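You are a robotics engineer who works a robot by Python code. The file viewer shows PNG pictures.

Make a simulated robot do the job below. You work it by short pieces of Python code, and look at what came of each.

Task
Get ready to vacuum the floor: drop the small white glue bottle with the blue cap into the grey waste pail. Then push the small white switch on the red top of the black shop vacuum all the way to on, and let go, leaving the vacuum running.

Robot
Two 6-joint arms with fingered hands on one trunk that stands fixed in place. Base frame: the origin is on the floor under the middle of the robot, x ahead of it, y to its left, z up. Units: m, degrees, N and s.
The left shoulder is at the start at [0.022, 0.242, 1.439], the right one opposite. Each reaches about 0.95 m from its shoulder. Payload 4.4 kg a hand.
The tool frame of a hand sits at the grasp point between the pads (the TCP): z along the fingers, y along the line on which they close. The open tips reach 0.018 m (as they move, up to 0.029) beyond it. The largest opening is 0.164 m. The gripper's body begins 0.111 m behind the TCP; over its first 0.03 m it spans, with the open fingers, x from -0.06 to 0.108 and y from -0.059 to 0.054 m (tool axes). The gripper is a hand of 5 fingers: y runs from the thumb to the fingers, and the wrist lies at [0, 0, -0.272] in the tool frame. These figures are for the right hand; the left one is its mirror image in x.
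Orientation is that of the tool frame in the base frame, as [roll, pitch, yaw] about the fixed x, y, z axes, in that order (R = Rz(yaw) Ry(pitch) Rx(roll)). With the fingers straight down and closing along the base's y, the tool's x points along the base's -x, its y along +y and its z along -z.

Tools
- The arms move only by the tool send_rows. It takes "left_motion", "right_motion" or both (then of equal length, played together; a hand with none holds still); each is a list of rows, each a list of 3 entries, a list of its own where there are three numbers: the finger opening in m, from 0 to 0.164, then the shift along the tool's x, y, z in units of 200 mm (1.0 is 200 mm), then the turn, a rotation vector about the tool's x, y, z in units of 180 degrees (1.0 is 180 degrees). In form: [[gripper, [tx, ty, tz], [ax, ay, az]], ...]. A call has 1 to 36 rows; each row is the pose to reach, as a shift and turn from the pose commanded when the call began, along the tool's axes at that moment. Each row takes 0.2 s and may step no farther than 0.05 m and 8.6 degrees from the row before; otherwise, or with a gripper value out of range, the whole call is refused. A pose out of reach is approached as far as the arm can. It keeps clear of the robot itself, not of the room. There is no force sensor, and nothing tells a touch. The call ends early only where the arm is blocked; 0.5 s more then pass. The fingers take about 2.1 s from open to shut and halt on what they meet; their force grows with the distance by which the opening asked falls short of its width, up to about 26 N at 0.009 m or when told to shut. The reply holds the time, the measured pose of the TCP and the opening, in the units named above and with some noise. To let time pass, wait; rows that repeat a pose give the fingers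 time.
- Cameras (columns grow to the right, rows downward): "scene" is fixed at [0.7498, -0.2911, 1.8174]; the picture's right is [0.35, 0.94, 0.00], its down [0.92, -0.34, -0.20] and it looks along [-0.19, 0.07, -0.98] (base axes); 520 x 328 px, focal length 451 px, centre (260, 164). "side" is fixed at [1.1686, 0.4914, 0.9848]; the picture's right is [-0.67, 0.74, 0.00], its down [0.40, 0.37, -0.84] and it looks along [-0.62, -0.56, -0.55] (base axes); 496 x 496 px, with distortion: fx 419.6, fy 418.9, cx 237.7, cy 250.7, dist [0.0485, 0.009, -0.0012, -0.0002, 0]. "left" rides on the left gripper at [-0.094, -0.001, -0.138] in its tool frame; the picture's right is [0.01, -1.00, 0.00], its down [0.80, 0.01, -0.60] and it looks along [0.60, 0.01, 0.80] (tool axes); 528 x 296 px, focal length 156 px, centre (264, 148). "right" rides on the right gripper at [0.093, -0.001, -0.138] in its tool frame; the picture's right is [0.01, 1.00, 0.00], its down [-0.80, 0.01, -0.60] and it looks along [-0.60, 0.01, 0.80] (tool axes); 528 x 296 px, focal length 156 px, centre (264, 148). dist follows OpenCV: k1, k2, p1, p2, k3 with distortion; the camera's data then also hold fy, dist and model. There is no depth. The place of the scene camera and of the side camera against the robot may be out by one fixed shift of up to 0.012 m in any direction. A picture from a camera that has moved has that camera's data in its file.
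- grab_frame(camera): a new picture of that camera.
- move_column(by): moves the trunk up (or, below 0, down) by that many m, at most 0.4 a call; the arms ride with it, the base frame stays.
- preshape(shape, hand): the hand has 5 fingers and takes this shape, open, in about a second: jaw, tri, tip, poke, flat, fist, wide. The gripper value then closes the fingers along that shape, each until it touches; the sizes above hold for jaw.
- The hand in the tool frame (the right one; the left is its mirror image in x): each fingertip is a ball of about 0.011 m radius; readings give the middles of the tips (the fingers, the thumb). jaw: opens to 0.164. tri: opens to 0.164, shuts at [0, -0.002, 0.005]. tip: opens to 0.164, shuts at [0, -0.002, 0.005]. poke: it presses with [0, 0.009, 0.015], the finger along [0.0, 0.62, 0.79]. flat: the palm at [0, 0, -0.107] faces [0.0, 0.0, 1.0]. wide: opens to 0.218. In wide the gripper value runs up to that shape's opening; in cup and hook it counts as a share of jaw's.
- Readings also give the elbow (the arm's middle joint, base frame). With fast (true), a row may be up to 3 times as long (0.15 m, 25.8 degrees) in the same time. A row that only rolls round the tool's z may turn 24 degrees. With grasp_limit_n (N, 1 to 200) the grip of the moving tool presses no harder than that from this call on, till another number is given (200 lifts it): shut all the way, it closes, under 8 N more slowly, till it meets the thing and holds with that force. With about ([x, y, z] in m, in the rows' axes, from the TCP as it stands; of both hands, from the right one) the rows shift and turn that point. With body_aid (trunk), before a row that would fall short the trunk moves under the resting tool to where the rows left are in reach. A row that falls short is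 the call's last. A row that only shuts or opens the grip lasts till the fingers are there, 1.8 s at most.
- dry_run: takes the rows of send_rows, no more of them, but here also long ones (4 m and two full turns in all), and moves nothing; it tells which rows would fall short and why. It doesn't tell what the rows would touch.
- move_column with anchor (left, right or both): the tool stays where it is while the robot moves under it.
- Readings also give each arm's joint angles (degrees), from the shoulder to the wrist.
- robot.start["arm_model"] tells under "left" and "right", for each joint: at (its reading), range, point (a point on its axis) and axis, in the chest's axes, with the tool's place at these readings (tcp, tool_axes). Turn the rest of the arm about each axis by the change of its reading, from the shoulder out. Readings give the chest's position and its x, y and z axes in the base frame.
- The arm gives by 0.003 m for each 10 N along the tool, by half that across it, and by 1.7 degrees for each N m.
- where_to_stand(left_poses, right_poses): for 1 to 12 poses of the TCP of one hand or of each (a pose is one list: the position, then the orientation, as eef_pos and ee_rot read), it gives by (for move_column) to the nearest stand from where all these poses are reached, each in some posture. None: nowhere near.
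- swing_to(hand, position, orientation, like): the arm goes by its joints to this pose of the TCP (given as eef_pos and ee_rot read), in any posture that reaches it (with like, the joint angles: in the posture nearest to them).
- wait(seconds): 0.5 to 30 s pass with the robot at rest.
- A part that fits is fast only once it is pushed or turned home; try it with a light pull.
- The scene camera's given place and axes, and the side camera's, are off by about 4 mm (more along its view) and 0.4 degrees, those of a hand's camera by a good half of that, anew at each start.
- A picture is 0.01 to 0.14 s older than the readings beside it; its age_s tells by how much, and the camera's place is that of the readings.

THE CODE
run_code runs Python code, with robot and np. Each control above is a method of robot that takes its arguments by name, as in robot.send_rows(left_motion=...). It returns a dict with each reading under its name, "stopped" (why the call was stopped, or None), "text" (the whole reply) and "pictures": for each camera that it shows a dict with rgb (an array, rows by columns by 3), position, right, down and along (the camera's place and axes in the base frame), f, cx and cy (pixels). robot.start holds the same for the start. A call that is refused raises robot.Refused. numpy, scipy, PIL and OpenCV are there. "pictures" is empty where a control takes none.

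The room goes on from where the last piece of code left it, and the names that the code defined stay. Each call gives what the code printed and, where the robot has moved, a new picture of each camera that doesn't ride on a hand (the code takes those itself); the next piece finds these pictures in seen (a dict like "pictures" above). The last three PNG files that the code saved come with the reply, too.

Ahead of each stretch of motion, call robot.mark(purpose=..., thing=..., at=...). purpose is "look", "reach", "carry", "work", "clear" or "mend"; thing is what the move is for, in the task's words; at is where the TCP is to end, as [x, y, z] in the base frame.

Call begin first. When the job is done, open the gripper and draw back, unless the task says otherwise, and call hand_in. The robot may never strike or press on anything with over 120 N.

Request:
begin()

```text
The code runs in /workdir/runs/start0.
time_s: 0.0
left_eef_pos: [0.408, 0.2408, 0.7917]
left_ee_rot: [179.8, 0.0, 180.0]
left_grip_width: 0.164
left_shape: jaw
left_fingertips: [[-0.0426, 0.0929, 0.0057], [-0.0143, 0.0931, 0.0067], [0.0141, 0.0927, 0.0063], [0.0427, 0.0932, 0.0055], [-0.0003, -0.0964, 0.0029]]
left_joint angles: [4.3, 1.2, 0.0, 87.1, 1.3, -91.1, 91.2]
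left_elbow: [0.0777, 0.2473, 1.0899]
right_eef_pos: [0.3772, -0.4577, 0.791]
right_ee_rot: [179.9, -0.1, -180.0]
right_grip_width: 0.1639
right_shape: jaw
right_fingertips: [[0.0425, 0.0935, 0.0067], [0.0135, 0.0931, 0.0068], [-0.0135, 0.0923, 0.0075], [-0.0436, 0.0929, 0.0066], [0.0005, -0.096, 0.0042]]
right_joint angles: [0.6, 29.9, 0.0, 81.4, 30.1, -82.9, -94.2]
right_elbow: [0.0529, -0.4185, 1.1322]
trunk travel left (down, up): [-0.691, 0.051]
chest position: [0.0056, -0.0021, 1.4377]
chest axes: [[1.0, 0.0002, -0.0045], [-0.0002, 1.0, 0.0015], [0.0045, -0.0015, 1.0]]
at 0 s; pictures: scene, side
```

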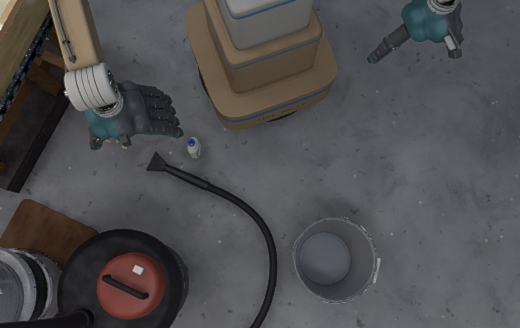

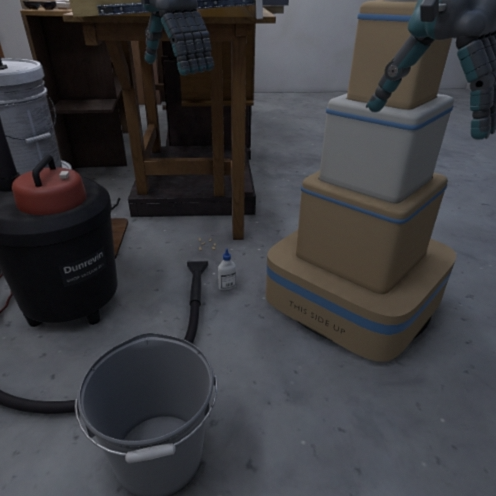

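```python
import numpy as np, cv2
from PIL import Image
print(robot.start.keys())
for k,v in robot.start.items():
    if k not in('pictures','text'): print(k, v)
P={}
for c in ['scene','side','left','right']:
    r=robot.grab_frame(camera=c)
    P[c]=r['pictures'][c]
    print(c,{k:v for k,v in P[c].items() if k!='rgb'})
def up(p,name,s=3,box=None):
    im=Image.fromarray(p['rgb'])
    if box: im=im.crop(box)
    im=im.resize((im.width*s,im.height*s),Image.BICUBIC); im.save(name)
up(P['scene'],'scene.png',3)
up(P['side'],'side.png',3)
up(P['right'],'right.png',3)
```

```text
dict_keys(['stopped', 'text', 'time_s', 'left_eef_pos', 'left_ee_rot', 'left_grip_width', 'left_shape', 'left_fingertips', 'left_joint angles', 'left_elbow', 'right_eef_pos', 'right_ee_rot', 'right_grip_width', 'right_shape', 'right_fingertips', 'right_joint angles', 'right_elbow', 'trunk travel left (down, up)', 'chest position', 'chest axes', 'pictures', 'arm_model'])
stopped None
time_s 0.0
left_eef_pos [0.408, 0.2408, 0.7917]
left_ee_rot [179.8, 0.0, 180.0]
left_grip_width 0.164
left_shape jaw
left_fingertips [[-0.0426, 0.0929, 0.0057], [-0.0143, 0.0931, 0.0067], [0.0141, 0.0927, 0.0063], [0.0427, 0.0932, 0.0055], [-0.0003, -0.0964, 0.0029]]
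left_joint angles [4.3, 1.2, 0.0, 87.1, 1.3, -91.1, 91.2]
left_elbow [0.0777, 0.2473, 1.0899]
right_eef_pos [0.3772, -0.4577, 0.791]
right_ee_rot [179.9, -0.1, -180.0]
right_grip_width 0.1639
right_shape jaw
right_fingertips [[0.0425, 0.0935, 0.0067], [0.0135, 0.0931, 0.0068], [-0.0135, 0.0923, 0.0075], [-0.0436, 0.0929, 0.0066], [0.0005, -0.096, 0.0042]]
right_joint angles [0.6, 29.9, 0.0, 81.4, 30.1, -82.9, -94.2]
right_elbow [0.0529, -0.4185, 1.1322]
trunk travel left (down, up) [-0.691, 0.051]
chest position [0.0056, -0.0021, 1.4377]
chest axes [[1.0, 0.0002, -0.0045], [-0.0002, 1.0, 0.0015], [0.0045, -0.0015, 1.0]]
arm_model {'left': {'at': [4.32, 1.22, 0.0, 87.15, 1.27, -91.06, 91.21], 'range': [[-66.0, 170.0], [-23.0, 147.0], [0.0, 0.0], [2.0, 144.0], [-164.0, 164.0], [-115.0, 115.0], [-172.0, 172.0]], 'point': [[0.0144, 0.1726, 0.0009], [0.016, 0.2445, 0.0008], [0.0241, 0.2466, -0.1049], [0.0738, 0.2506, -0.3494], [0.179, 0.249, -0.3774], [0.4008, 0.2442, -0.3716], [0.4012, 0.2441, -0.4266]], 'axis': [[0.0011, -0.9558, -0.2941], [0.9969, -0.0222, 0.0759], [0.0, 0.0, 0.0], [-0.0207, -0.9996, -0.0206], [-0.9994, 0.0212, -0.0262], [-0.0213, -0.9998, 0.0016], [-0.0076, 0.0018, 1.0]], 'slides': [False, False, False, False, False, False, False], 'tcp': [0.4029, 0.2438, -0.6436], 'tool_axes': [[-1.0, 0.0001, -0.0076], [0.0001, 1.0, -0.0018], [0.0076, -0.0018, -1.0]]}, 'right': {'at': [0.63, 29.91, 0.0, 81.36, 30.12, -82.95, -94.2], 'range': [[-66.0, 170.0], [-23.0, 147.0], [0.0, 0.0], [2.0, 144.0], [-164.0, 164.0], [-115.0, 115.0], [-172.0, 172.0]], 'point': [[0.0144, -0.1682, 0.0014], [0.0147, -0.2402, 0.0015], [0.0162, -0.2933, -0.0904], [0.0505, -0.4169, -0.3043], [0.1498, -0.4397, -0.3428], [0.3696, -0.4556, -0.3686], [0.37, -0.4557, -0.4236]], 'axis': [[-0.0011, -0.9549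, 0.297], [-0.9999, -0.0033, -0.0144], [0.0, 0.0, 0.0], [-0.0044, -0.8661, 0.4999], [0.9907, -0.0719, -0.1158], [-0.0721, -0.9974, 0.0018], [0.0069, -0.0023, -1.0]], 'slides': [False, False, False, False, False, False, False], 'tcp': [0.3715, -0.4562, -0.6405], 'tool_axes': [[-1.0, -0.0011, -0.0069], [-0.0011, 1.0, -0.0023], [0.0069, -0.0023, -1.0]]}}
scene {'position': array([ 0.7498, -0.2911,  1.8174]), 'right': array([0.35  , 0.9368, 0.    ]), 'down': array([ 0.9173, -0.3427, -0.2025]), 'along': array([-0.1897,  0.0709, -0.9793]), 'f': 450.6, 'cx': 260.0, 'cy': 164.0, 'age_s': 0.09}
side {'position': array([1.1686, 0.4914, 0.9848]), 'right': array([-0.6711,  0.7414,  0.    ]), 'down': array([ 0.4047,  0.3663, -0.8378]), 'along': array([-0.6212, -0.5622, -0.5459]), 'f': 419.6, 'cx': 237.7, 'cy': 250.7, 'fy': 418.9, 'dist': array([ 0.0485,  0.009 , -0.0012, -0.0002,  0.    ]), 'model': 'radial', 'age_s': 0.085}
left {'position': array([0.5014, 0.2394, 0.93  ]), 'right': array([-0.012 , -0.9999, -0.002 ]), 'down': array([-0.8005,  0.0084,  0.5994]), 'along': array([-0.5994,  0.0088, -0.8004]), 'f': 155.7, 'cx': 264.0, 'cy': 148.0, 'age_s': 0.095}
right {'position': array([ 0.285 , -0.4599,  0.9307]), 'right': array([-0.0147,  0.9999,  0.0021]), 'down': array([0.8009, 0.0105, 0.5987]), 'along': array([ 0.5986,  0.0106, -0.801 ]), 'f': 155.7, 'cx': 264.0, 'cy': 148.0, 'age_s': 0.089}
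at 0 s; pictures: scene.png, side.png, right.png
```

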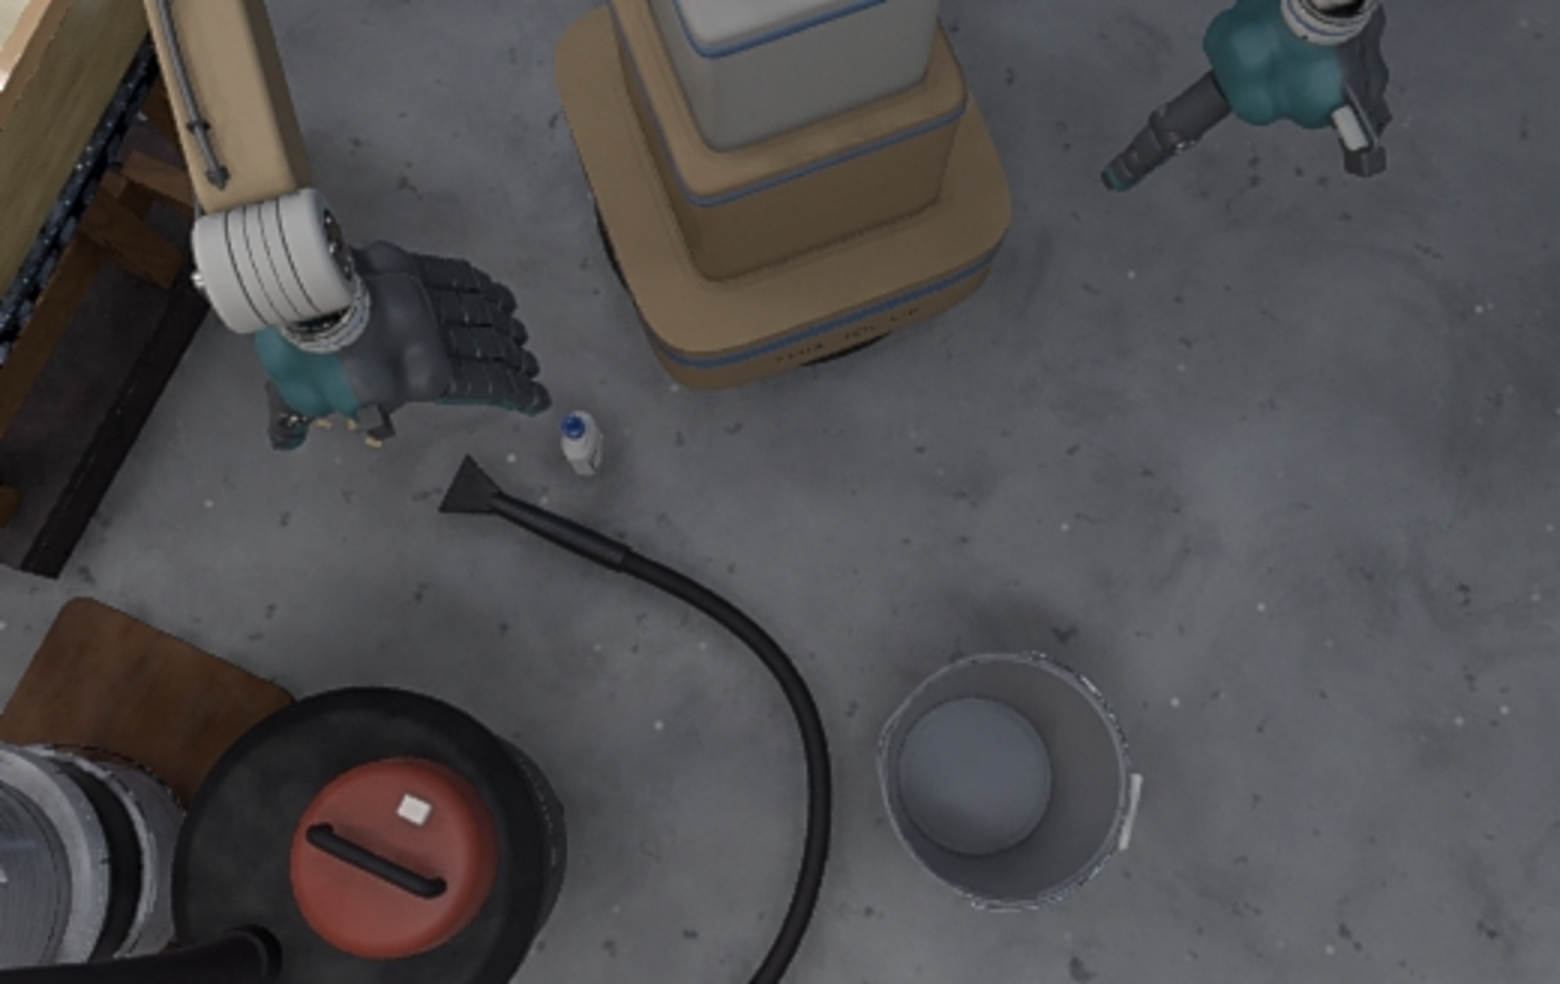

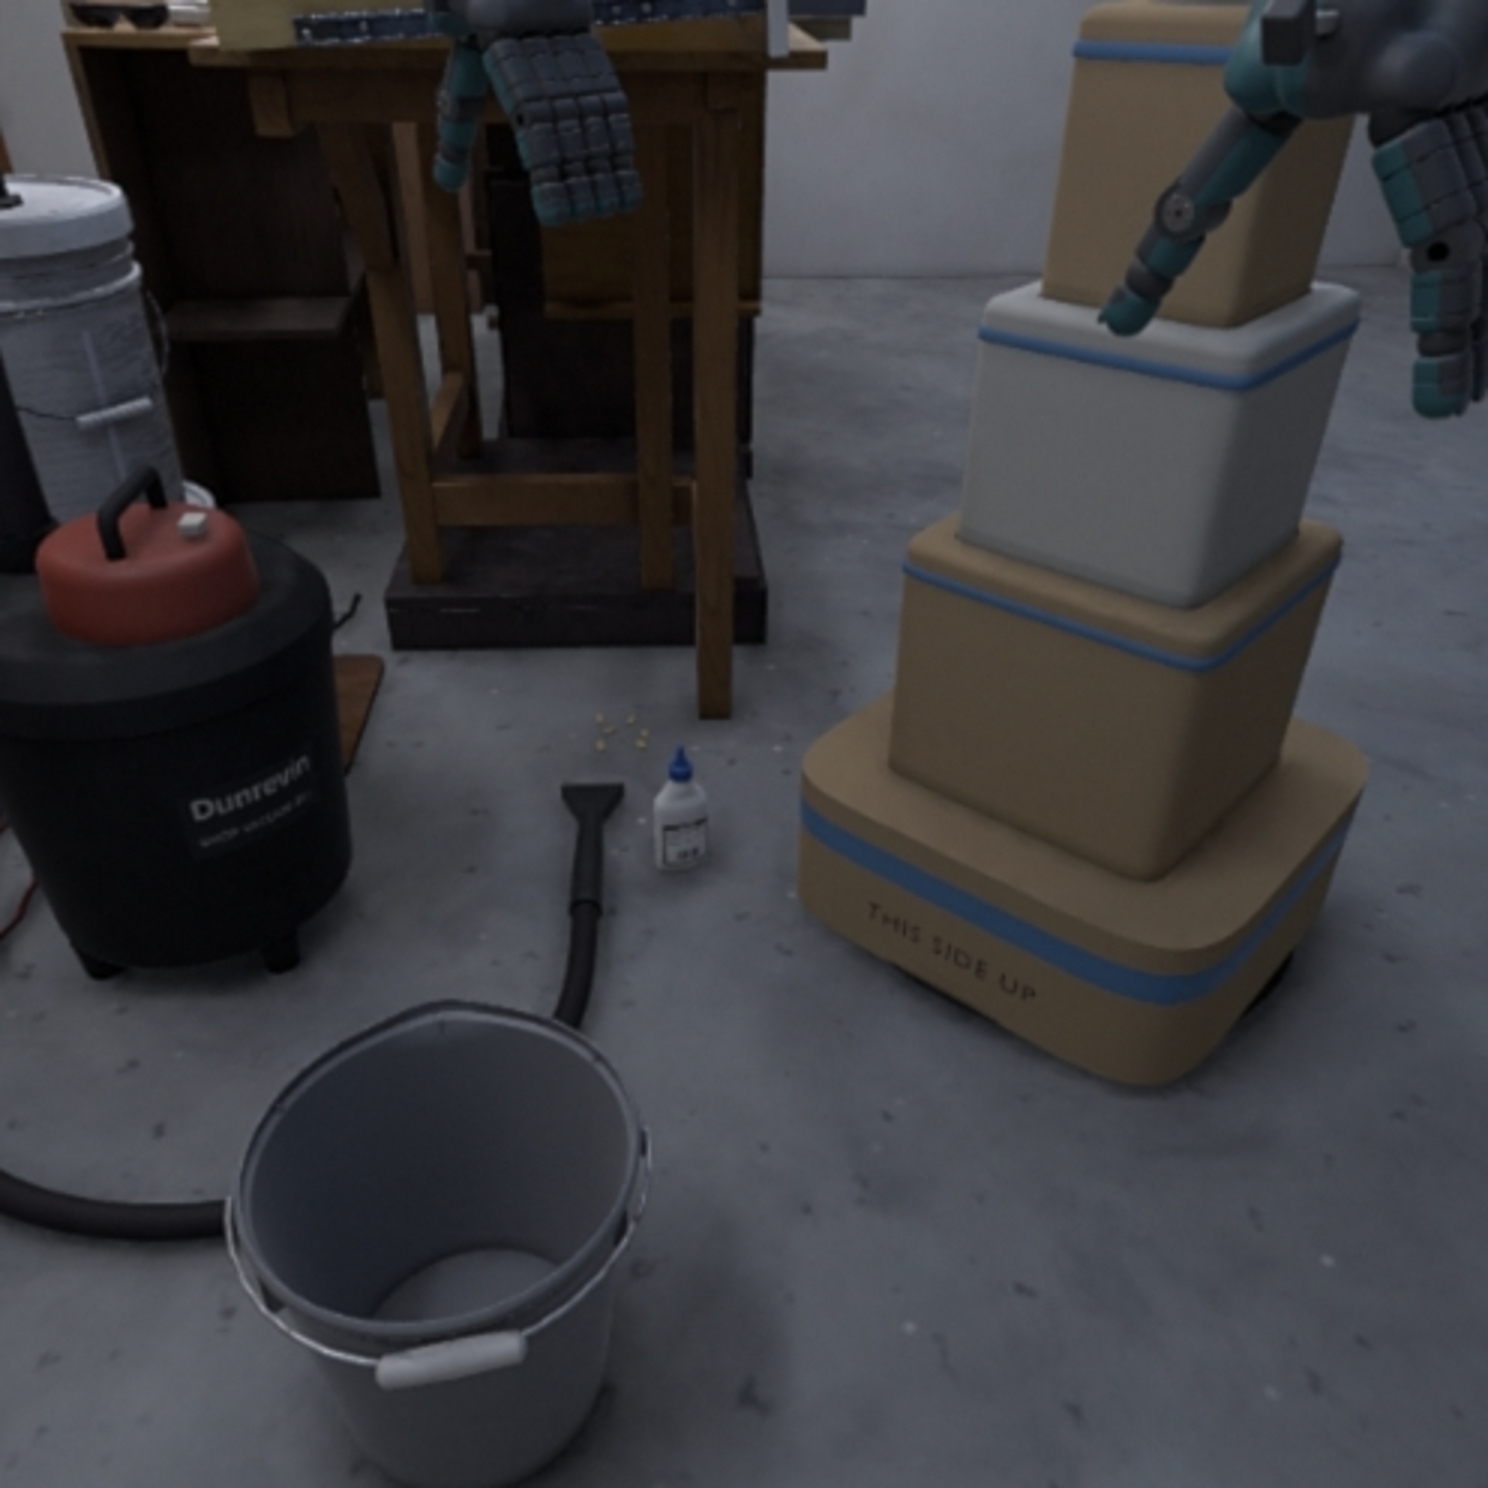

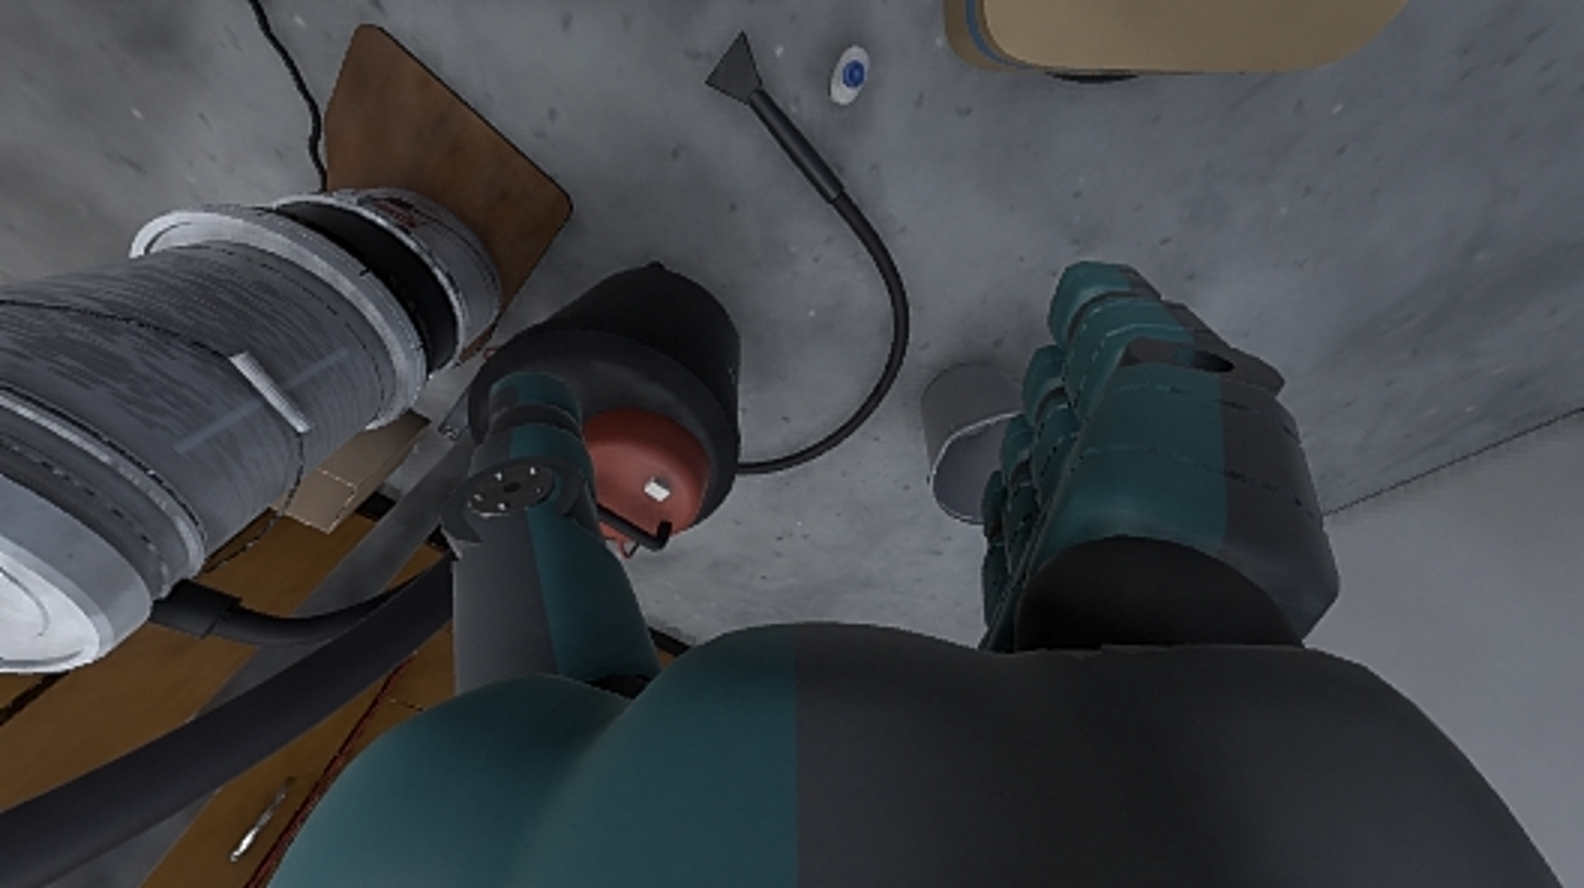

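```python
def crop(p,box,s):
    im=Image.fromarray(p['rgb']).crop(box); return im.resize((im.width*s,im.height*s),Image.BICUBIC)
from PIL import ImageDraw
def grid(p,box,s,step=10):
    im=crop(p,box,s); d=ImageDraw.Draw(im)
    for x in range((box[0]//step+1)*step,box[2],step):
        X=(x-box[0]+0.5)*s; d.line([(X,0),(X,8)],fill=(255,255,0)); d.text((X+2,8),str(x),fill=(255,255,0))
    for y in range((box[1]//step+1)*step,box[3],step):
        Y=(y-box[1]+0.5)*s; d.line([(0,Y),(8,Y)],fill=(255,255,0)); d.text((10,Y-4),str(y),fill=(255,255,0))
    return im
def hcat(ims,name):
    W=sum(i.width for i in ims); H=max(i.height for i in ims)
    o=Image.new('RGB',(W,H)); x=0
    for i in ims: o.paste(i,(x,0)); x+=i.width
    o.save(name)
hcat([grid(P['scene'],(174,125,214,170),12),grid(P['side'],(205,243,250,298),12),grid(P['right'],(263,5,303,45),12)],'a.png')
hcat([grid(P['scene'],(115,250,165,300),12),grid(P['side'],(40,150,90,200),12),grid(P['right'],(198,142,238,188),12)],'b.png')
up(P['left'],'left.png',3)
```

```text
at 0 s; pictures: a.png, b.png, left.png
```

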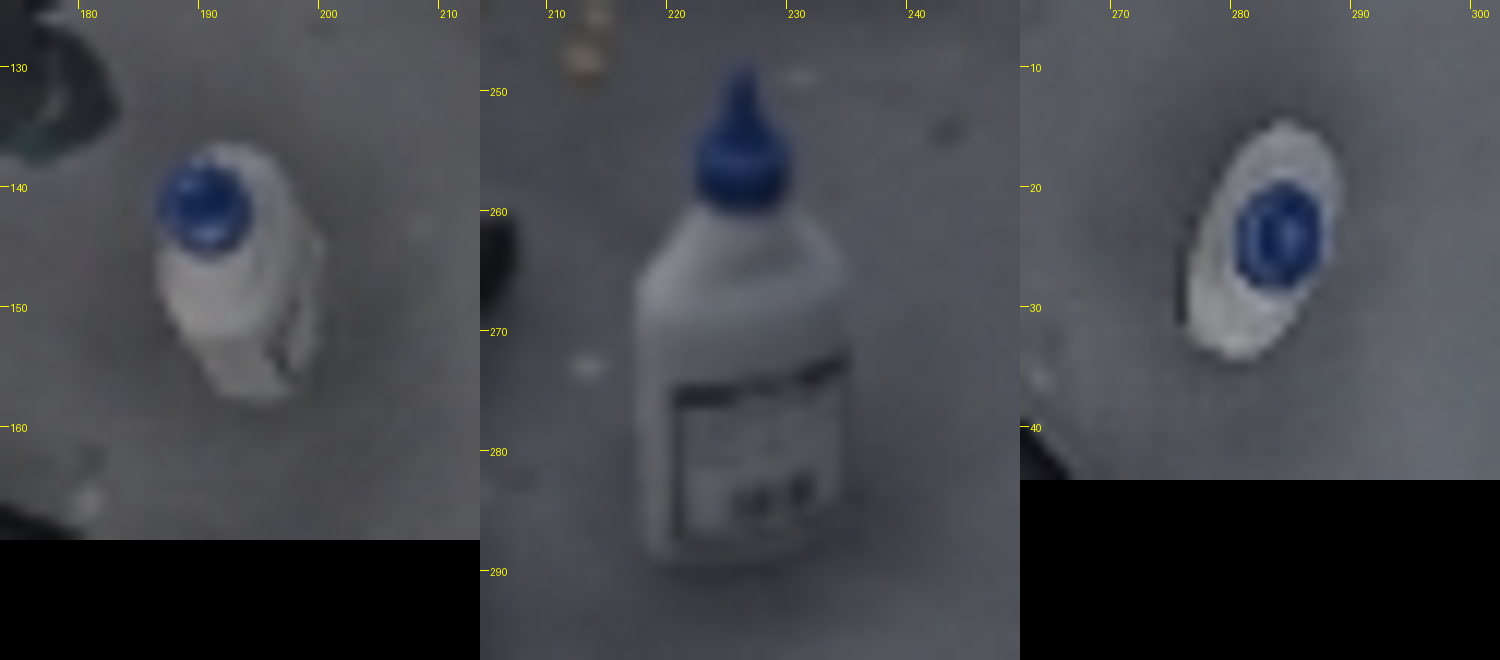

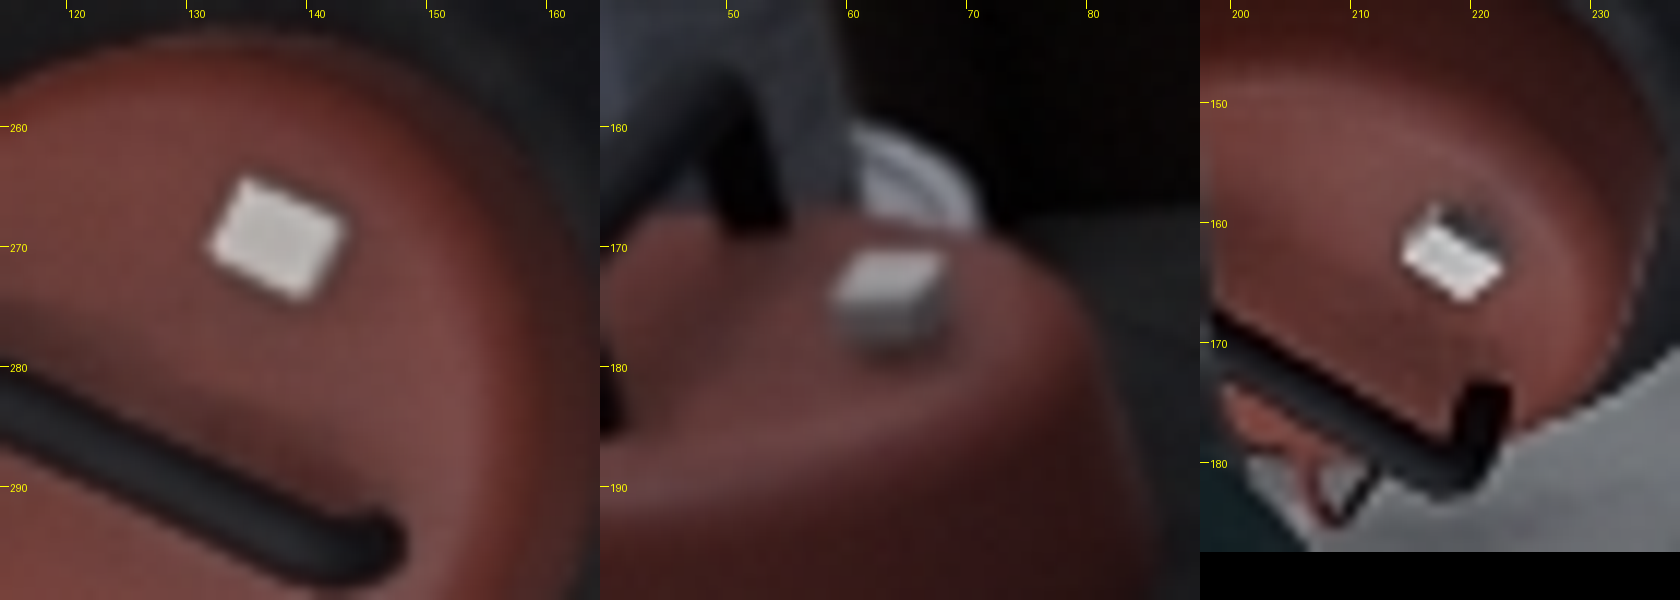

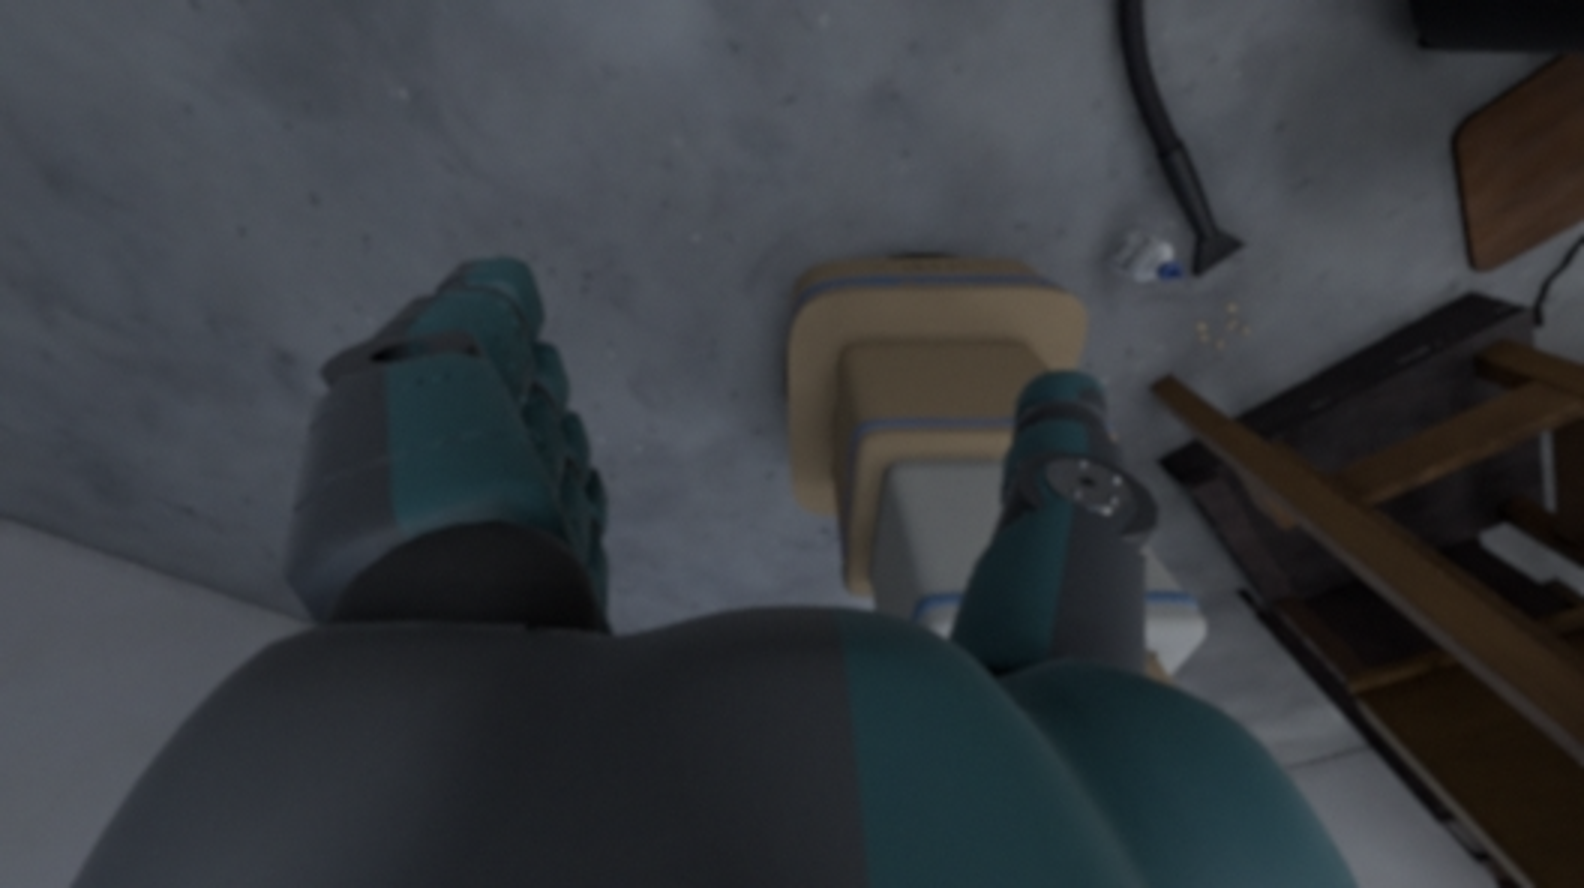

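```python
from scipy.spatial.transform import Rotation as Rot
def ray(p,u,v):
    f=p['f']; fy=p.get('fy',f)
    x=(u-p['cx'])/f; y=(v-p['cy'])/fy
    if 'dist' in p:
        K=np.array([[f,0,p['cx']],[0,fy,p['cy']],[0,0,1]])
        x,y=cv2.undistortPoints(np.array([[[u,v]]],float),K,np.array(p['dist']))[0,0]
    d=np.array(p['right'])*x+np.array(p['down'])*y+np.array(p['along'])
    return np.array(p['position']),d/np.linalg.norm(d)
def tri(obs):
    A=np.zeros((3,3));b=np.zeros(3);rs=[]
    for p,u,v in obs:
        o,d=ray(p,u,v); M=np.eye(3)-np.outer(d,d); A+=M;b+=M@o; rs.append((o,M))
    X=np.linalg.solve(A,b)
    return X.round(4),[round(float(np.linalg.norm(M@(X-o))),4) for o,M in rs]
def onz(p,u,v,z):
    o,d=ray(p,u,v); return (o+d*(z-o[2])/d[2]).round(4)
def proj(p,X):
    X=np.atleast_2d(X)-np.array(p['position'])
    x=X@p['right'];y=X@p['down'];z=X@p['along']
    x=x/z;y=y/z
    if 'dist' in p:
        k1,k2,p1,p2,k3=p['dist'];r2=x*x+y*y;k=1+k1*r2+k2*r2**2+k3*r2**3
        x,y=x*k+2*p1*x*y+p2*(r2+2*x*x),y*k+p1*(r2+2*y*y)+2*p2*x*y
    return np.stack([p['cx']+p['f']*x,p['cy']+p.get('fy',p['f'])*y],1)
S,D,Rr,L=P['scene'],P['side'],P['right'],P['left']
print('cap',tri([(S,190.6,142),(D,226.3,256),(Rr,284,24)]))
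print('tip',tri([(S,190.3,141),(D,226.4,248),(Rr,285,24)]))
print('base side',onz(D,218.5,289,0),onz(D,227,288.5,0),onz(D,234.5,286,0))
for z in (0.08,0.095):
  print('ends',onz(Rr,285,14.5,z),onz(Rr,280,34,z),onz(Rr,278,23,z),onz(Rr,287.5,26,z))
print('switch',tri([(S,137.5,269.3),(D,63.6,172.5),(Rr,218.5,163.2)]))
c=[tri([(S,135,264.2),(D,68.3,170.5),(Rr,216.3,160)]),tri([(S,143.3,268),(D,65.8,174.6),(Rr,222.8,163.8)]),tri([(S,139.8,274.7),(D,58.8,174.3),(Rr,219.8,166.6)]),tri([(S,131.7,270.5),(D,61.5,170.4),(Rr,214.2,162.7)])]
for k in c: print(k)
print('handle',tri([(S,144.5,295.5),(D,36,171.5)]),tri([(S,105,278),(D,49,157.5)]))
print('handle feet',tri([(S,146.5,294),(D,38.5,185)]))
print('pail handle',tri([(S,377,271),(D,151,453)]))
for z in (0.24,0.26,0.28,0.3):
    print(z,[onz(S,*q,z)[:2] for q in [(294,255),(335,218),(377,262),(335,303)]],[onz(D,*q,z)[:2] for q in [(80,400),(148,335),(214,385),(135,443)]])
print('pail bottom',onz(S,325,259,0.005),onz(S,300,259,0.005))
print('nozzle',onz(S,156,152,0.01),onz(S,147,170,0.01),onz(S,166,167,0.02),onz(S,208,186,0.02))
print('table leg',onz(D,238,239,0))
print('table corner',tri([(D,275,20),(D,275,20.1)]) if 0 else [onz(D,275,20,z) for z in (0.75,0.8,0.85)])
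```

```text
cap (array([ 0.2575, -0.3847,  0.1421]), [0.0072, 0.0042, 0.0058])
tip (array([ 0.2601, -0.3831,  0.1769]), [0.0043, 0.0021, 0.0042])
base side [ 0.2929 -0.3987  0.    ] [ 0.2692 -0.377   0.    ] [ 0.2389 -0.3664  0.    ]
ends [ 0.2267 -0.3716  0.08  ] [ 0.2923 -0.3874  0.08  ] [ 0.2547 -0.3988  0.08  ] [ 0.2641 -0.3572  0.08  ]
ends [ 0.2277 -0.3731  0.095 ] [ 0.2922 -0.3886  0.095 ] [ 0.2552 -0.3999  0.095 ] [ 0.2645 -0.359   0.095 ]
switch (array([ 0.6642, -0.6213,  0.5177]), [0.0051, 0.0033, 0.0052])
(array([ 0.6482, -0.6249,  0.5182]), [0.0042, 0.0031, 0.0038])
(array([ 0.6666, -0.6057,  0.5172]), [0.0049, 0.0033, 0.0044])
(array([ 0.6802, -0.6192,  0.518 ]), [0.0053, 0.0027, 0.0053])
(array([ 0.6616, -0.6367,  0.5186]), [0.0055, 0.0034, 0.0059])
handle (array([ 0.7372, -0.6226,  0.5419]), [0.002, 0.002]) (array([ 0.6551, -0.7128,  0.5354]), [0.0026, 0.0026])
handle feet (array([ 0.7368, -0.6274,  0.5016]), [0.004, 0.004])
pail handle (array([0.9355, 0.066 , 0.2356]), [0.0028, 0.0028])
0.24 [array([ 0.7838, -0.1792]), array([0.716 , 0.0009]), array([0.905 , 0.0782]), array([ 0.9792, -0.1077])] [array([ 0.9653, -0.1358]), array([ 0.7543, -0.1832]), array([0.7527, 0.0456]), array([0.9471, 0.0288])]
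0.26 [array([ 0.7833, -0.1806]), array([ 0.7164, -0.0028]), array([0.903 , 0.0736]), array([ 0.9763, -0.11  ])] [array([ 0.9707, -0.119 ]), array([ 0.7654, -0.165 ]), array([0.7638, 0.0575]), array([0.9531, 0.0412])]
0.28 [array([ 0.7829, -0.182 ]), array([ 0.7168, -0.0065]), array([0.9011, 0.0689]), array([ 0.9734, -0.1124])] [array([ 0.9762, -0.1022]), array([ 0.7766, -0.1469]), array([0.775 , 0.0695]), array([0.959 , 0.0536])]
0.3 [array([ 0.7825, -0.1834]), array([ 0.7173, -0.0102]), array([0.8991, 0.0642]), array([ 0.9705, -0.1147])] [array([ 0.9817, -0.0853]), array([ 0.7877, -0.1288]), array([0.7862, 0.0815]), array([0.965, 0.066])]
pail bottom [ 0.8459 -0.0538  0.005 ] [ 0.8115 -0.146   0.005 ]
nozzle [ 0.2025 -0.5438  0.01  ] [ 0.2616 -0.6014  0.01  ] [ 0.2795 -0.5235  0.02  ] [ 0.4131 -0.3891  0.02  ]
table leg [-0.0244 -0.5865  0.    ]
table corner [array([-1.1169, -1.277 ,  0.75  ]), array([-0.6302, -0.9005,  0.8   ]), array([-0.1435, -0.5239,  0.85  ])]
at 0 s; pictures: none, as the robot has not moved
```

```python
def gam(im,g=0.6):
    a=np.asarray(im).astype(float)/255; return Image.fromarray((a**g*255).astype(np.uint8))
hcat([gam(grid(S,(0,0,130,200),6,20))],'a.png')
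hcat([gam(grid(D,(40,0,320,120),6,20))],'b.png')
hcat([gam(grid(S,(280,205,395,315),7,10)),gam(grid(D,(65,325,230,496),5,10))],'c.png')
```

```text
at 0 s; pictures: a.png, b.png, c.png
```

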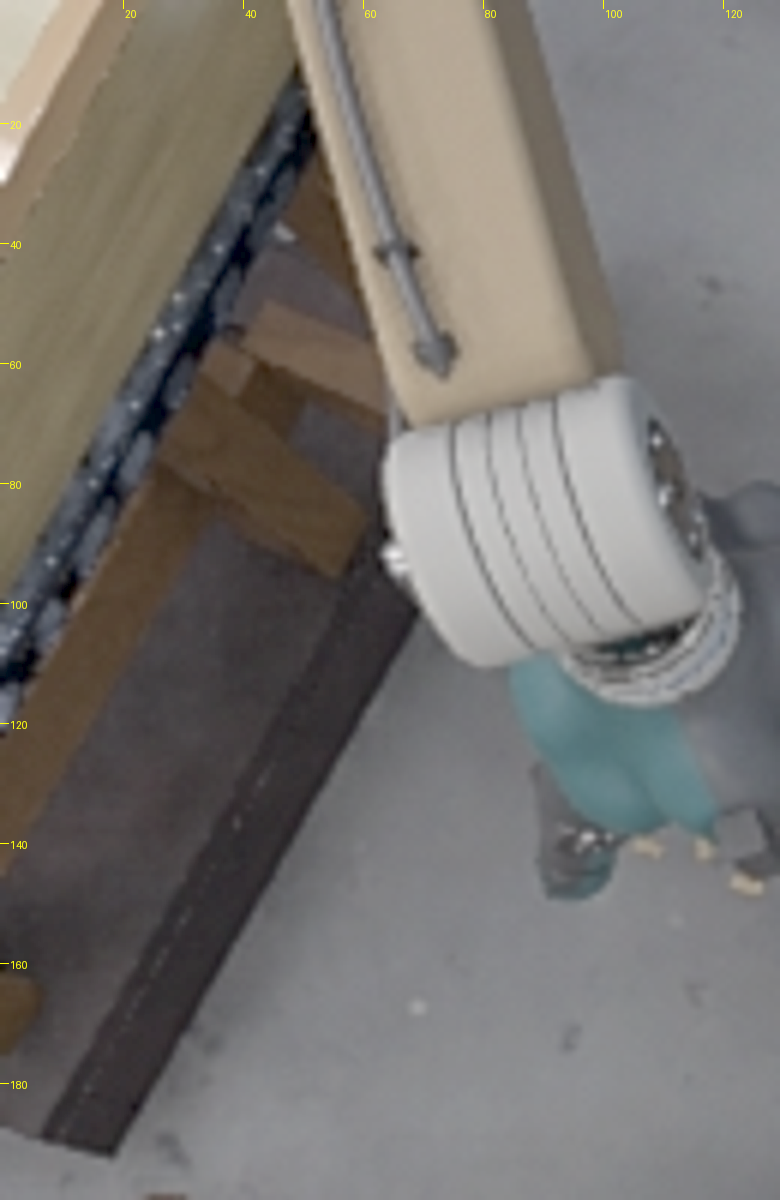

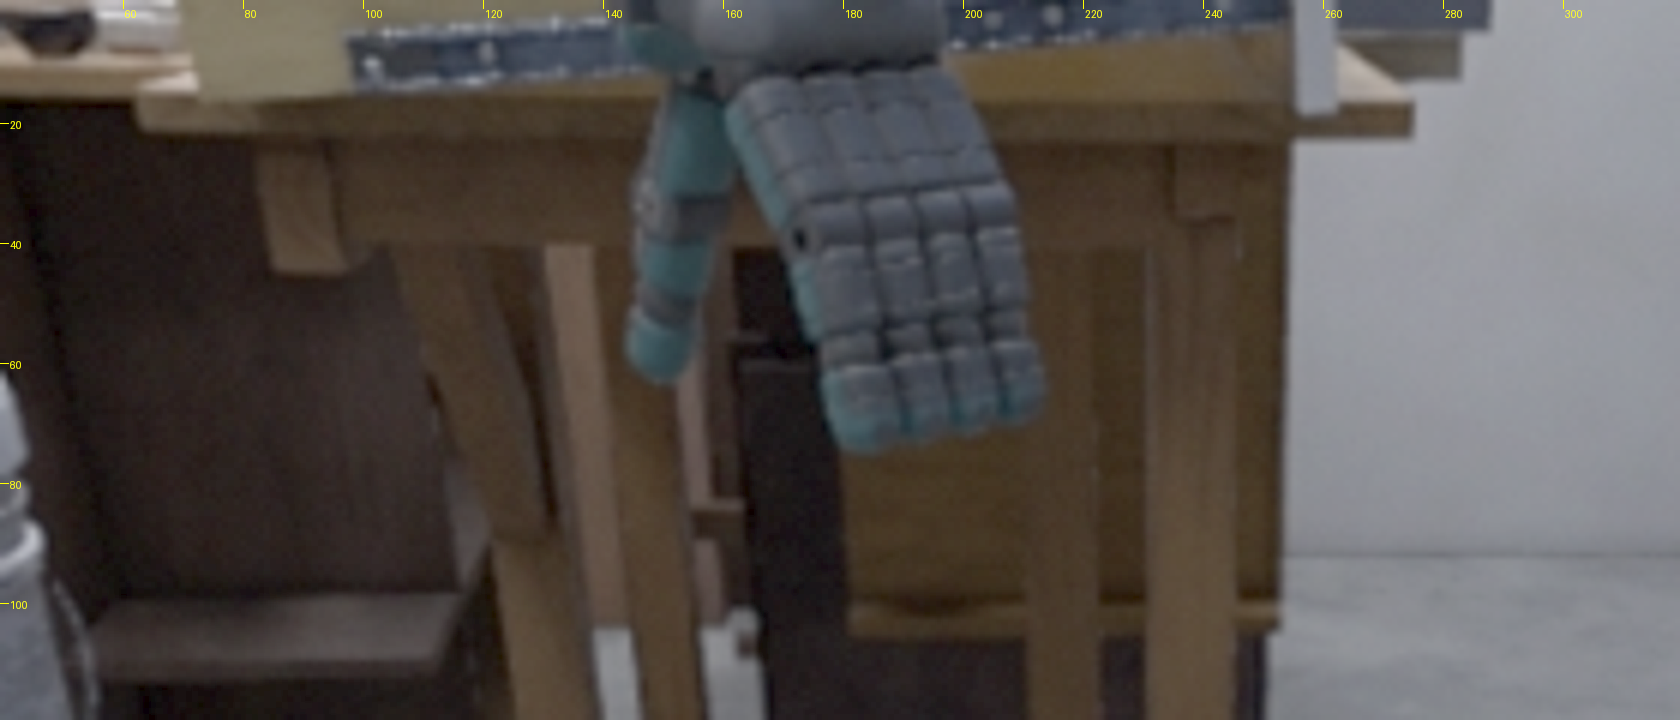

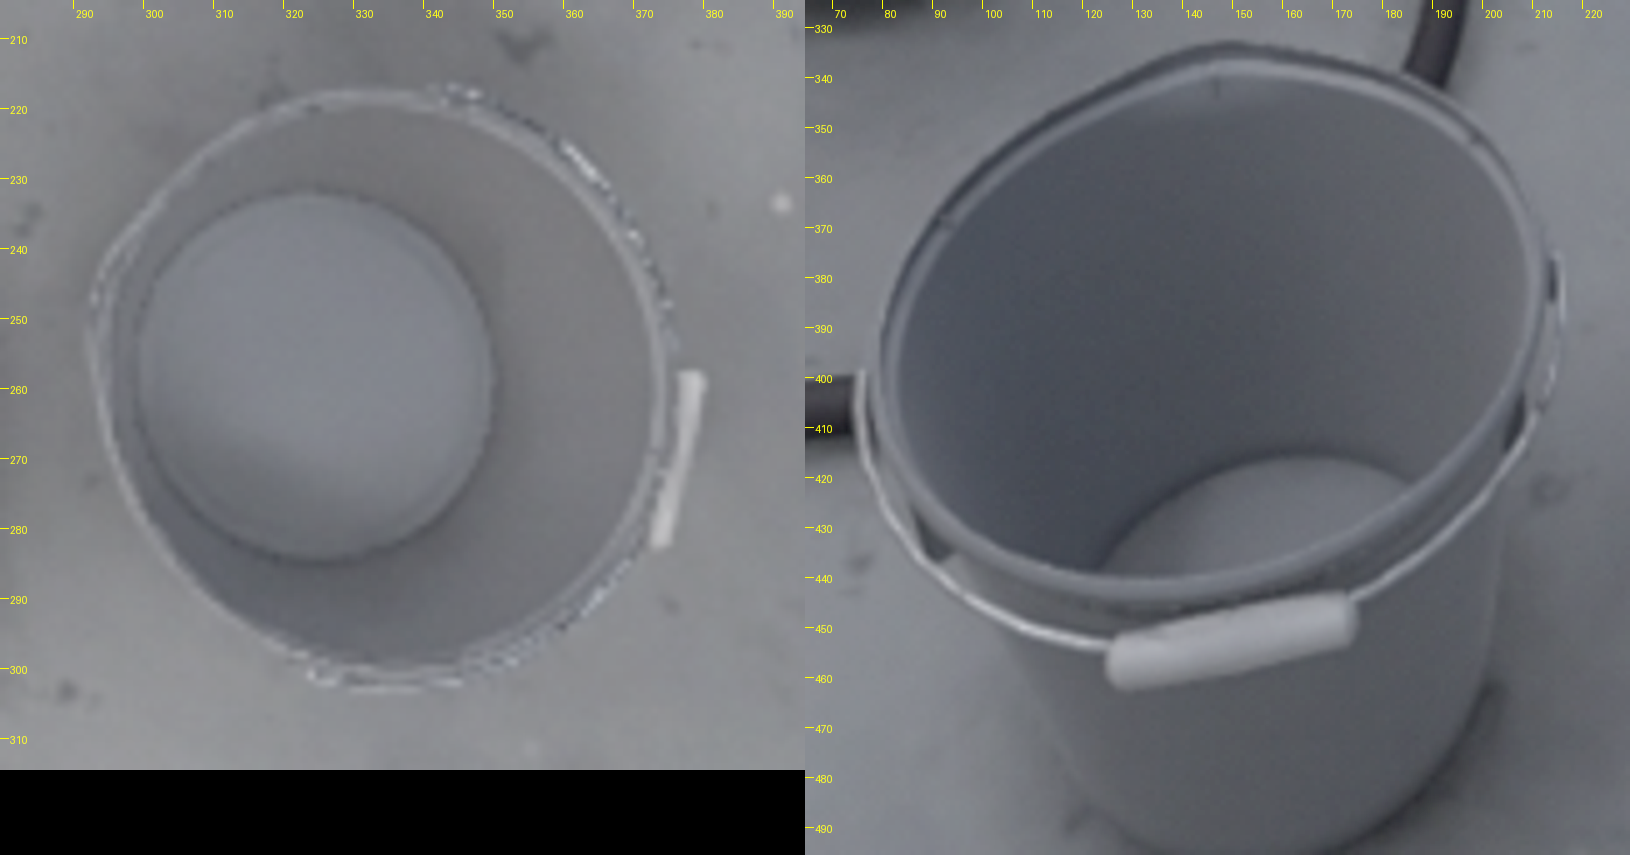

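```python
from scipy.optimize import least_squares
sp=[(294.5,262),(300,280),(315,294.5),(335,300.5),(355,295),(368,282),(373.5,260),(369,240),(355,224),(333,218),(315,222.5),(303,232)]
dp=[(82,400),(88,421),(105,437),(130,442),(160,438),(185,425),(205,402),(210,380),(205,360),(190,346),(170,339),(120,347),(100,361),(87,378)]
def res(q):
    return [np.linalg.norm(onz(S,u,v,q[2])[:2]-q[:2])-q[3] for u,v in sp]+[np.linalg.norm(onz(D,u,v,q[2])[:2]-q[:2])-q[3] for u,v in dp]
def onz(p,u,v,z):
    o,d=ray(p,u,v); return (o+d*(z-o[2])/d[2])
q=least_squares(res,[0.85,-0.05,0.26,0.13]); print(q.x, np.round(q.fun,3))
def plane(p,a,b):
    o,d1=ray(p,*a);_,d2=ray(p,*b); n=np.cross(d1,d2); return n/np.linalg.norm(n),o
def hit(p,uv,pl):
    o,d=ray(p,*uv); n,o2=pl; return (o+d*((o2-o)@n)/(d@n)).round(3)
pl=plane(S,(52,20),(0,122))
print('blade lower edge',hit(D,(98,15),pl),hit(D,(180,10),pl),hit(D,(255,4),pl))
print('top edge if same plane',hit(D,(63,17),pl),hit(D,(275,17),pl),hit(D,(262,18),pl),hit(D,(288,4),pl))
o,d=ray(D,238,36); t=np.linalg.norm(np.array([-0.024,-0.587])-o[:2])/np.linalg.norm(d[:2]); print('leg top',o+d*t)
print('leg left cam',onz(L,386,128,0), 'platform',onz(S,19,192,0),onz(D,131,216,0),onz(D,255,214,0))
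for z in (0.08,0.11,0.14):
  for rot in ([180,0,180],[180,0,166],[180,0,-14+270],[180,0,76]):
    r=robot.where_to_stand(right_poses=[[0.26,-0.381,z]+rot]); print(z,rot,r.get('by'),r['text'][:200])
```

```text
[ 0.84552245 -0.05807748  0.2470329   0.13610286] [-0.002 -0.001 -0.003 -0.002 -0.002 -0.001 -0.001  0.004  0.007  0.005
  0.004  0.003  0.001  0.002  0.003  0.    -0.001 -0.002 -0.003 -0.006
 -0.004 -0.004 -0.003  0.001  0.002  0.003]
blade lower edge [ 0.368 -0.795  0.875] [ 0.19  -0.628  0.89 ] [ 0.026 -0.472  0.905]
top edge if same plane [ 0.442 -0.865  0.869] [-0.042 -0.446  0.868] [-0.012 -0.474  0.866] [-0.052 -0.406  0.904]
leg top [-0.02425547 -0.58671741  0.80755238]
leg left cam [-0.03395731 -0.58140477  0.        ] platform [ 0.16366639 -1.11825279  0.        ] [ 1.67836509e-01 -1.11995497e+00  1.11022302e-16] [-0.25742901 -0.68337681  0.        ]
0.08 [180, 0, 180] -0.6 by: -0.6
0.08 [180, 0, 166] -0.6 by: -0.6
0.08 [180, 0, 256] -0.6 by: -0.6
0.08 [180, 0, 76] -0.6 by: -0.6
0.11 [180, 0, 180] -0.6 by: -0.6
0.11 [180, 0, 166] -0.6 by: -0.6
0.11 [180, 0, 256] -0.6 by: -0.6
0.11 [180, 0, 76] -0.6 by: -0.6
0.14 [180, 0, 180] -0.6 by: -0.6
0.14 [180, 0, 166] -0.6 by: -0.6
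0.14 [180, 0, 256] -0.6 by: -0.6
0.14 [180, 0, 76] -0.6 by: -0.6
at 0 s; pictures: scene, side
```

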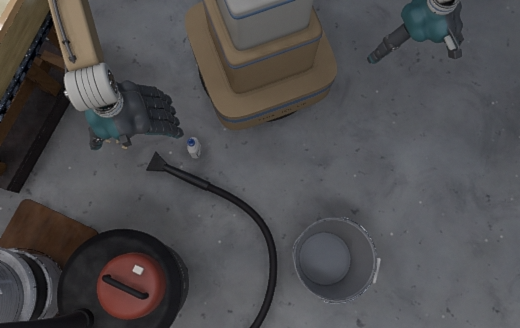

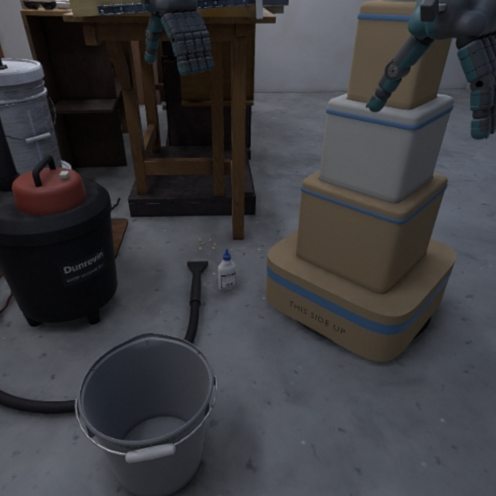

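```python
AM=robot.start['arm_model']['right']
def fk(q,chest=np.array([0.0056,-0.0021,1.4377]),CA=np.array(robot.start['chest axes']).T,am=AM):
    T=np.eye(4); pts=[]
    for i in range(7):
        p=np.array(am['point'][i]); a=np.array(am['axis'][i],float)
        pts.append(T[:3,:3]@p+T[:3,3])
        if np.linalg.norm(a)>0:
            R=Rot.from_rotvec(a/np.linalg.norm(a)*np.radians(q[i]-am['at'][i])).as_matrix()
            M=np.eye(4);M[:3,:3]=R;M[:3,3]=p-R@p; T=T@M
    tcp=T[:3,:3]@np.array(am['tcp'])+T[:3,3]; R=T[:3,:3]@np.array(am['tool_axes']).T
    return chest+CA@tcp, CA@R, np.array([chest+CA@p for p in pts])
def RM(rpy): return Rot.from_euler('xyz',rpy,degrees=True).as_matrix()
def ik(pos,R,q0,dz=0,chest=None,CA=None):
    ch=np.array([0.0056,-0.0021,1.4377+dz]) if chest is None else np.array(chest)
    CA=np.array(robot.start['chest axes']).T if CA is None else CA
    idx=[0,1,3,4,5,6]; lo=[AM['range'][i][0] for i in idx]; hi=[AM['range'][i][1] for i in idx]
    def full(x): q=np.zeros(7); q[idx]=x; return q
    def r(x):
        p,Rr_,_=fk(full(x),ch,CA); return np.r_[p-pos,0.3*Rot.from_matrix(Rr_.T@R).as_rotvec()]
    s=least_squares(r,np.clip(np.array(q0)[idx],np.array(lo)+.01,np.array(hi)-.01),bounds=(lo,hi))
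    q=full(s.x); return q,np.linalg.norm(s.fun),fk(q,ch,CA)[2]
q0=np.array(robot.start['right_joint angles'])
print(fk(q0)[0],fk(q0)[2][3])
nb=np.array([0.687,0.727]); pb=np.array([0.026,-0.472])
np.set_printoptions(precision=3,suppress=True,linewidth=160)
for pos in ([0.3772,-0.4577,0.791],[0.26,-0.381,0.79],[0.26,-0.381,0.7],[0.26,-0.381,0.65],[0.30,-0.33,0.79],[0.35,-0.33,0.79],[0.38,-0.33,0.79],[0.33,-0.36,0.79],[0.38,-0.381,0.79],[0.42,-0.381,0.85],[0.33,-0.36,0.72]):
    q,e,pts=ik(np.array(pos),RM([180,0,166]),q0); print(pos,q.round(0),round(e,4),'elbow',pts[3],'clear',((pts[3][:2]-pb)@nb).round(3), 'corner',np.linalg.norm(pts[3][:2]-[-0.052,-0.406]).round(3))
print('base corner',onz(S,222,116,0.18),onz(S,232,121,0.18),onz(S,185,20,0.18),onz(S,335,70,0.18),onz(S,320,92,0.18))
def Rdir(tilt,az):
    # fingers tilted from straight down by tilt toward azimuth az
    return Rot.from_euler('z',az,degrees=True).as_matrix()@Rot.from_euler('y',-tilt,degrees=True).as_matrix()@RM([180,0,180])
def rpy(R): return Rot.from_matrix(R).as_euler('xyz',degrees=True)
for tilt in (0,20,30,40,50,60):
  for pos in ([0.82,-0.065,0.34],[0.82,-0.065,0.28]):
    R=Rdir(tilt,12); r=robot.where_to_stand(right_poses=[list(pos)+list(rpy(R))])
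    print(tilt,pos,r.get('by'),[round(ik(np.array(pos),R,[60,10,0,40,0,-30,-90],dz)[1],3) for dz in (-0.6,-0.69)])
```

```text
[ 0.3743902  -0.45720717  0.79482331] [ 0.05462254 -0.41848538  1.13249934]
[0.3772, -0.4577, 0.791] [  1.  30.   0.  80.  30. -83. -81.] 0.0 elbow [ 0.059 -0.417  1.132] clear 0.063 corner 0.112
[0.26, -0.381, 0.79] [-17.  21.   0. 103.  21. -85. -76.] 0.0 elbow [-0.063 -0.367  1.117] clear 0.015 corner 0.04
[0.26, -0.381, 0.7] [-14.  16.   0.  84.  17. -72. -82.] 0.0 elbow [-0.038 -0.342  1.103] clear 0.051 corner 0.066
[0.26, -0.381, 0.65] [-10.  15.   0.  71.  17. -63. -84.] 0.0 elbow [-0.013 -0.333  1.097] clear 0.075 corner 0.083
[0.3, -0.33, 0.79] [-12.  12.   0. 101.  12. -90. -77.] 0.0 elbow [-0.026 -0.317  1.095] clear 0.077 corner 0.093
[0.35, -0.33, 0.79] [ -4.  13.   0.  94.  13. -90. -76.] 0.0 elbow [ 0.024 -0.321  1.093] clear 0.108 corner 0.114
[0.38, -0.33, 0.79] [  0.  13.   0.  89.  13. -90. -76.] 0.0 elbow [ 0.054 -0.323  1.095] clear 0.128 corner 0.135
[0.33, -0.36, 0.79] [ -7.  17.   0.  95.  17. -88. -76.] 0.0 elbow [ 0.005 -0.348  1.1  ] clear 0.075 corner 0.081
[0.38, -0.381, 0.79] [  1.  20.   0.  86.  20. -87. -77.] 0.0 elbow [ 0.056 -0.364  1.107] clear 0.099 corner 0.116
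[0.42, -0.381, 0.85] [  6.  23.   0.  89.  23. -96. -74.] 0.0 elbow [ 0.092 -0.379  1.119] clear 0.113 corner 0.147
[0.33, -0.36, 0.72] [ -5.  15.   0.  81.  15. -77. -80.] 0.0 elbow [ 0.02  -0.332  1.095] clear 0.098 corner 0.103
base corner [ 0.208 -0.243  0.18 ] [ 0.24  -0.214  0.18 ] [-0.219 -0.247  0.18 ] [0.186 0.23  0.18 ] [0.249 0.142 0.18 ]
0 [0.82, -0.065, 0.34] None [np.float64(0.117), np.float64(0.098)]
0 [0.82, -0.065, 0.28] None [np.float64(0.134), np.float64(0.11)]
20 [0.82, -0.065, 0.34] None [np.float64(0.057), np.float64(0.034)]
20 [0.82, -0.065, 0.28] None [np.float64(0.078), np.float64(0.048)]
30 [0.82, -0.065, 0.34] None [np.float64(0.032), np.float64(0.005)]
30 [0.82, -0.065, 0.28] None [np.float64(0.055), np.float64(0.021)]
40 [0.82, -0.065, 0.34] -0.6 [np.float64(0.011), np.float64(0.0)]
40 [0.82, -0.065, 0.28] None [np.float64(0.038), np.float64(0.0)]
50 [0.82, -0.065, 0.34] -0.6 [np.float64(0.0), np.float64(0.0)]
50 [0.82, -0.065, 0.28] -0.6 [np.float64(0.029), np.float64(0.0)]
60 [0.82, -0.065, 0.34] -0.6 [np.float64(0.0), np.float64(0.0)]
60 [0.82, -0.065, 0.28] None [np.float64(0.029), np.float64(0.0)]
at 0 s; pictures: scene, side
```

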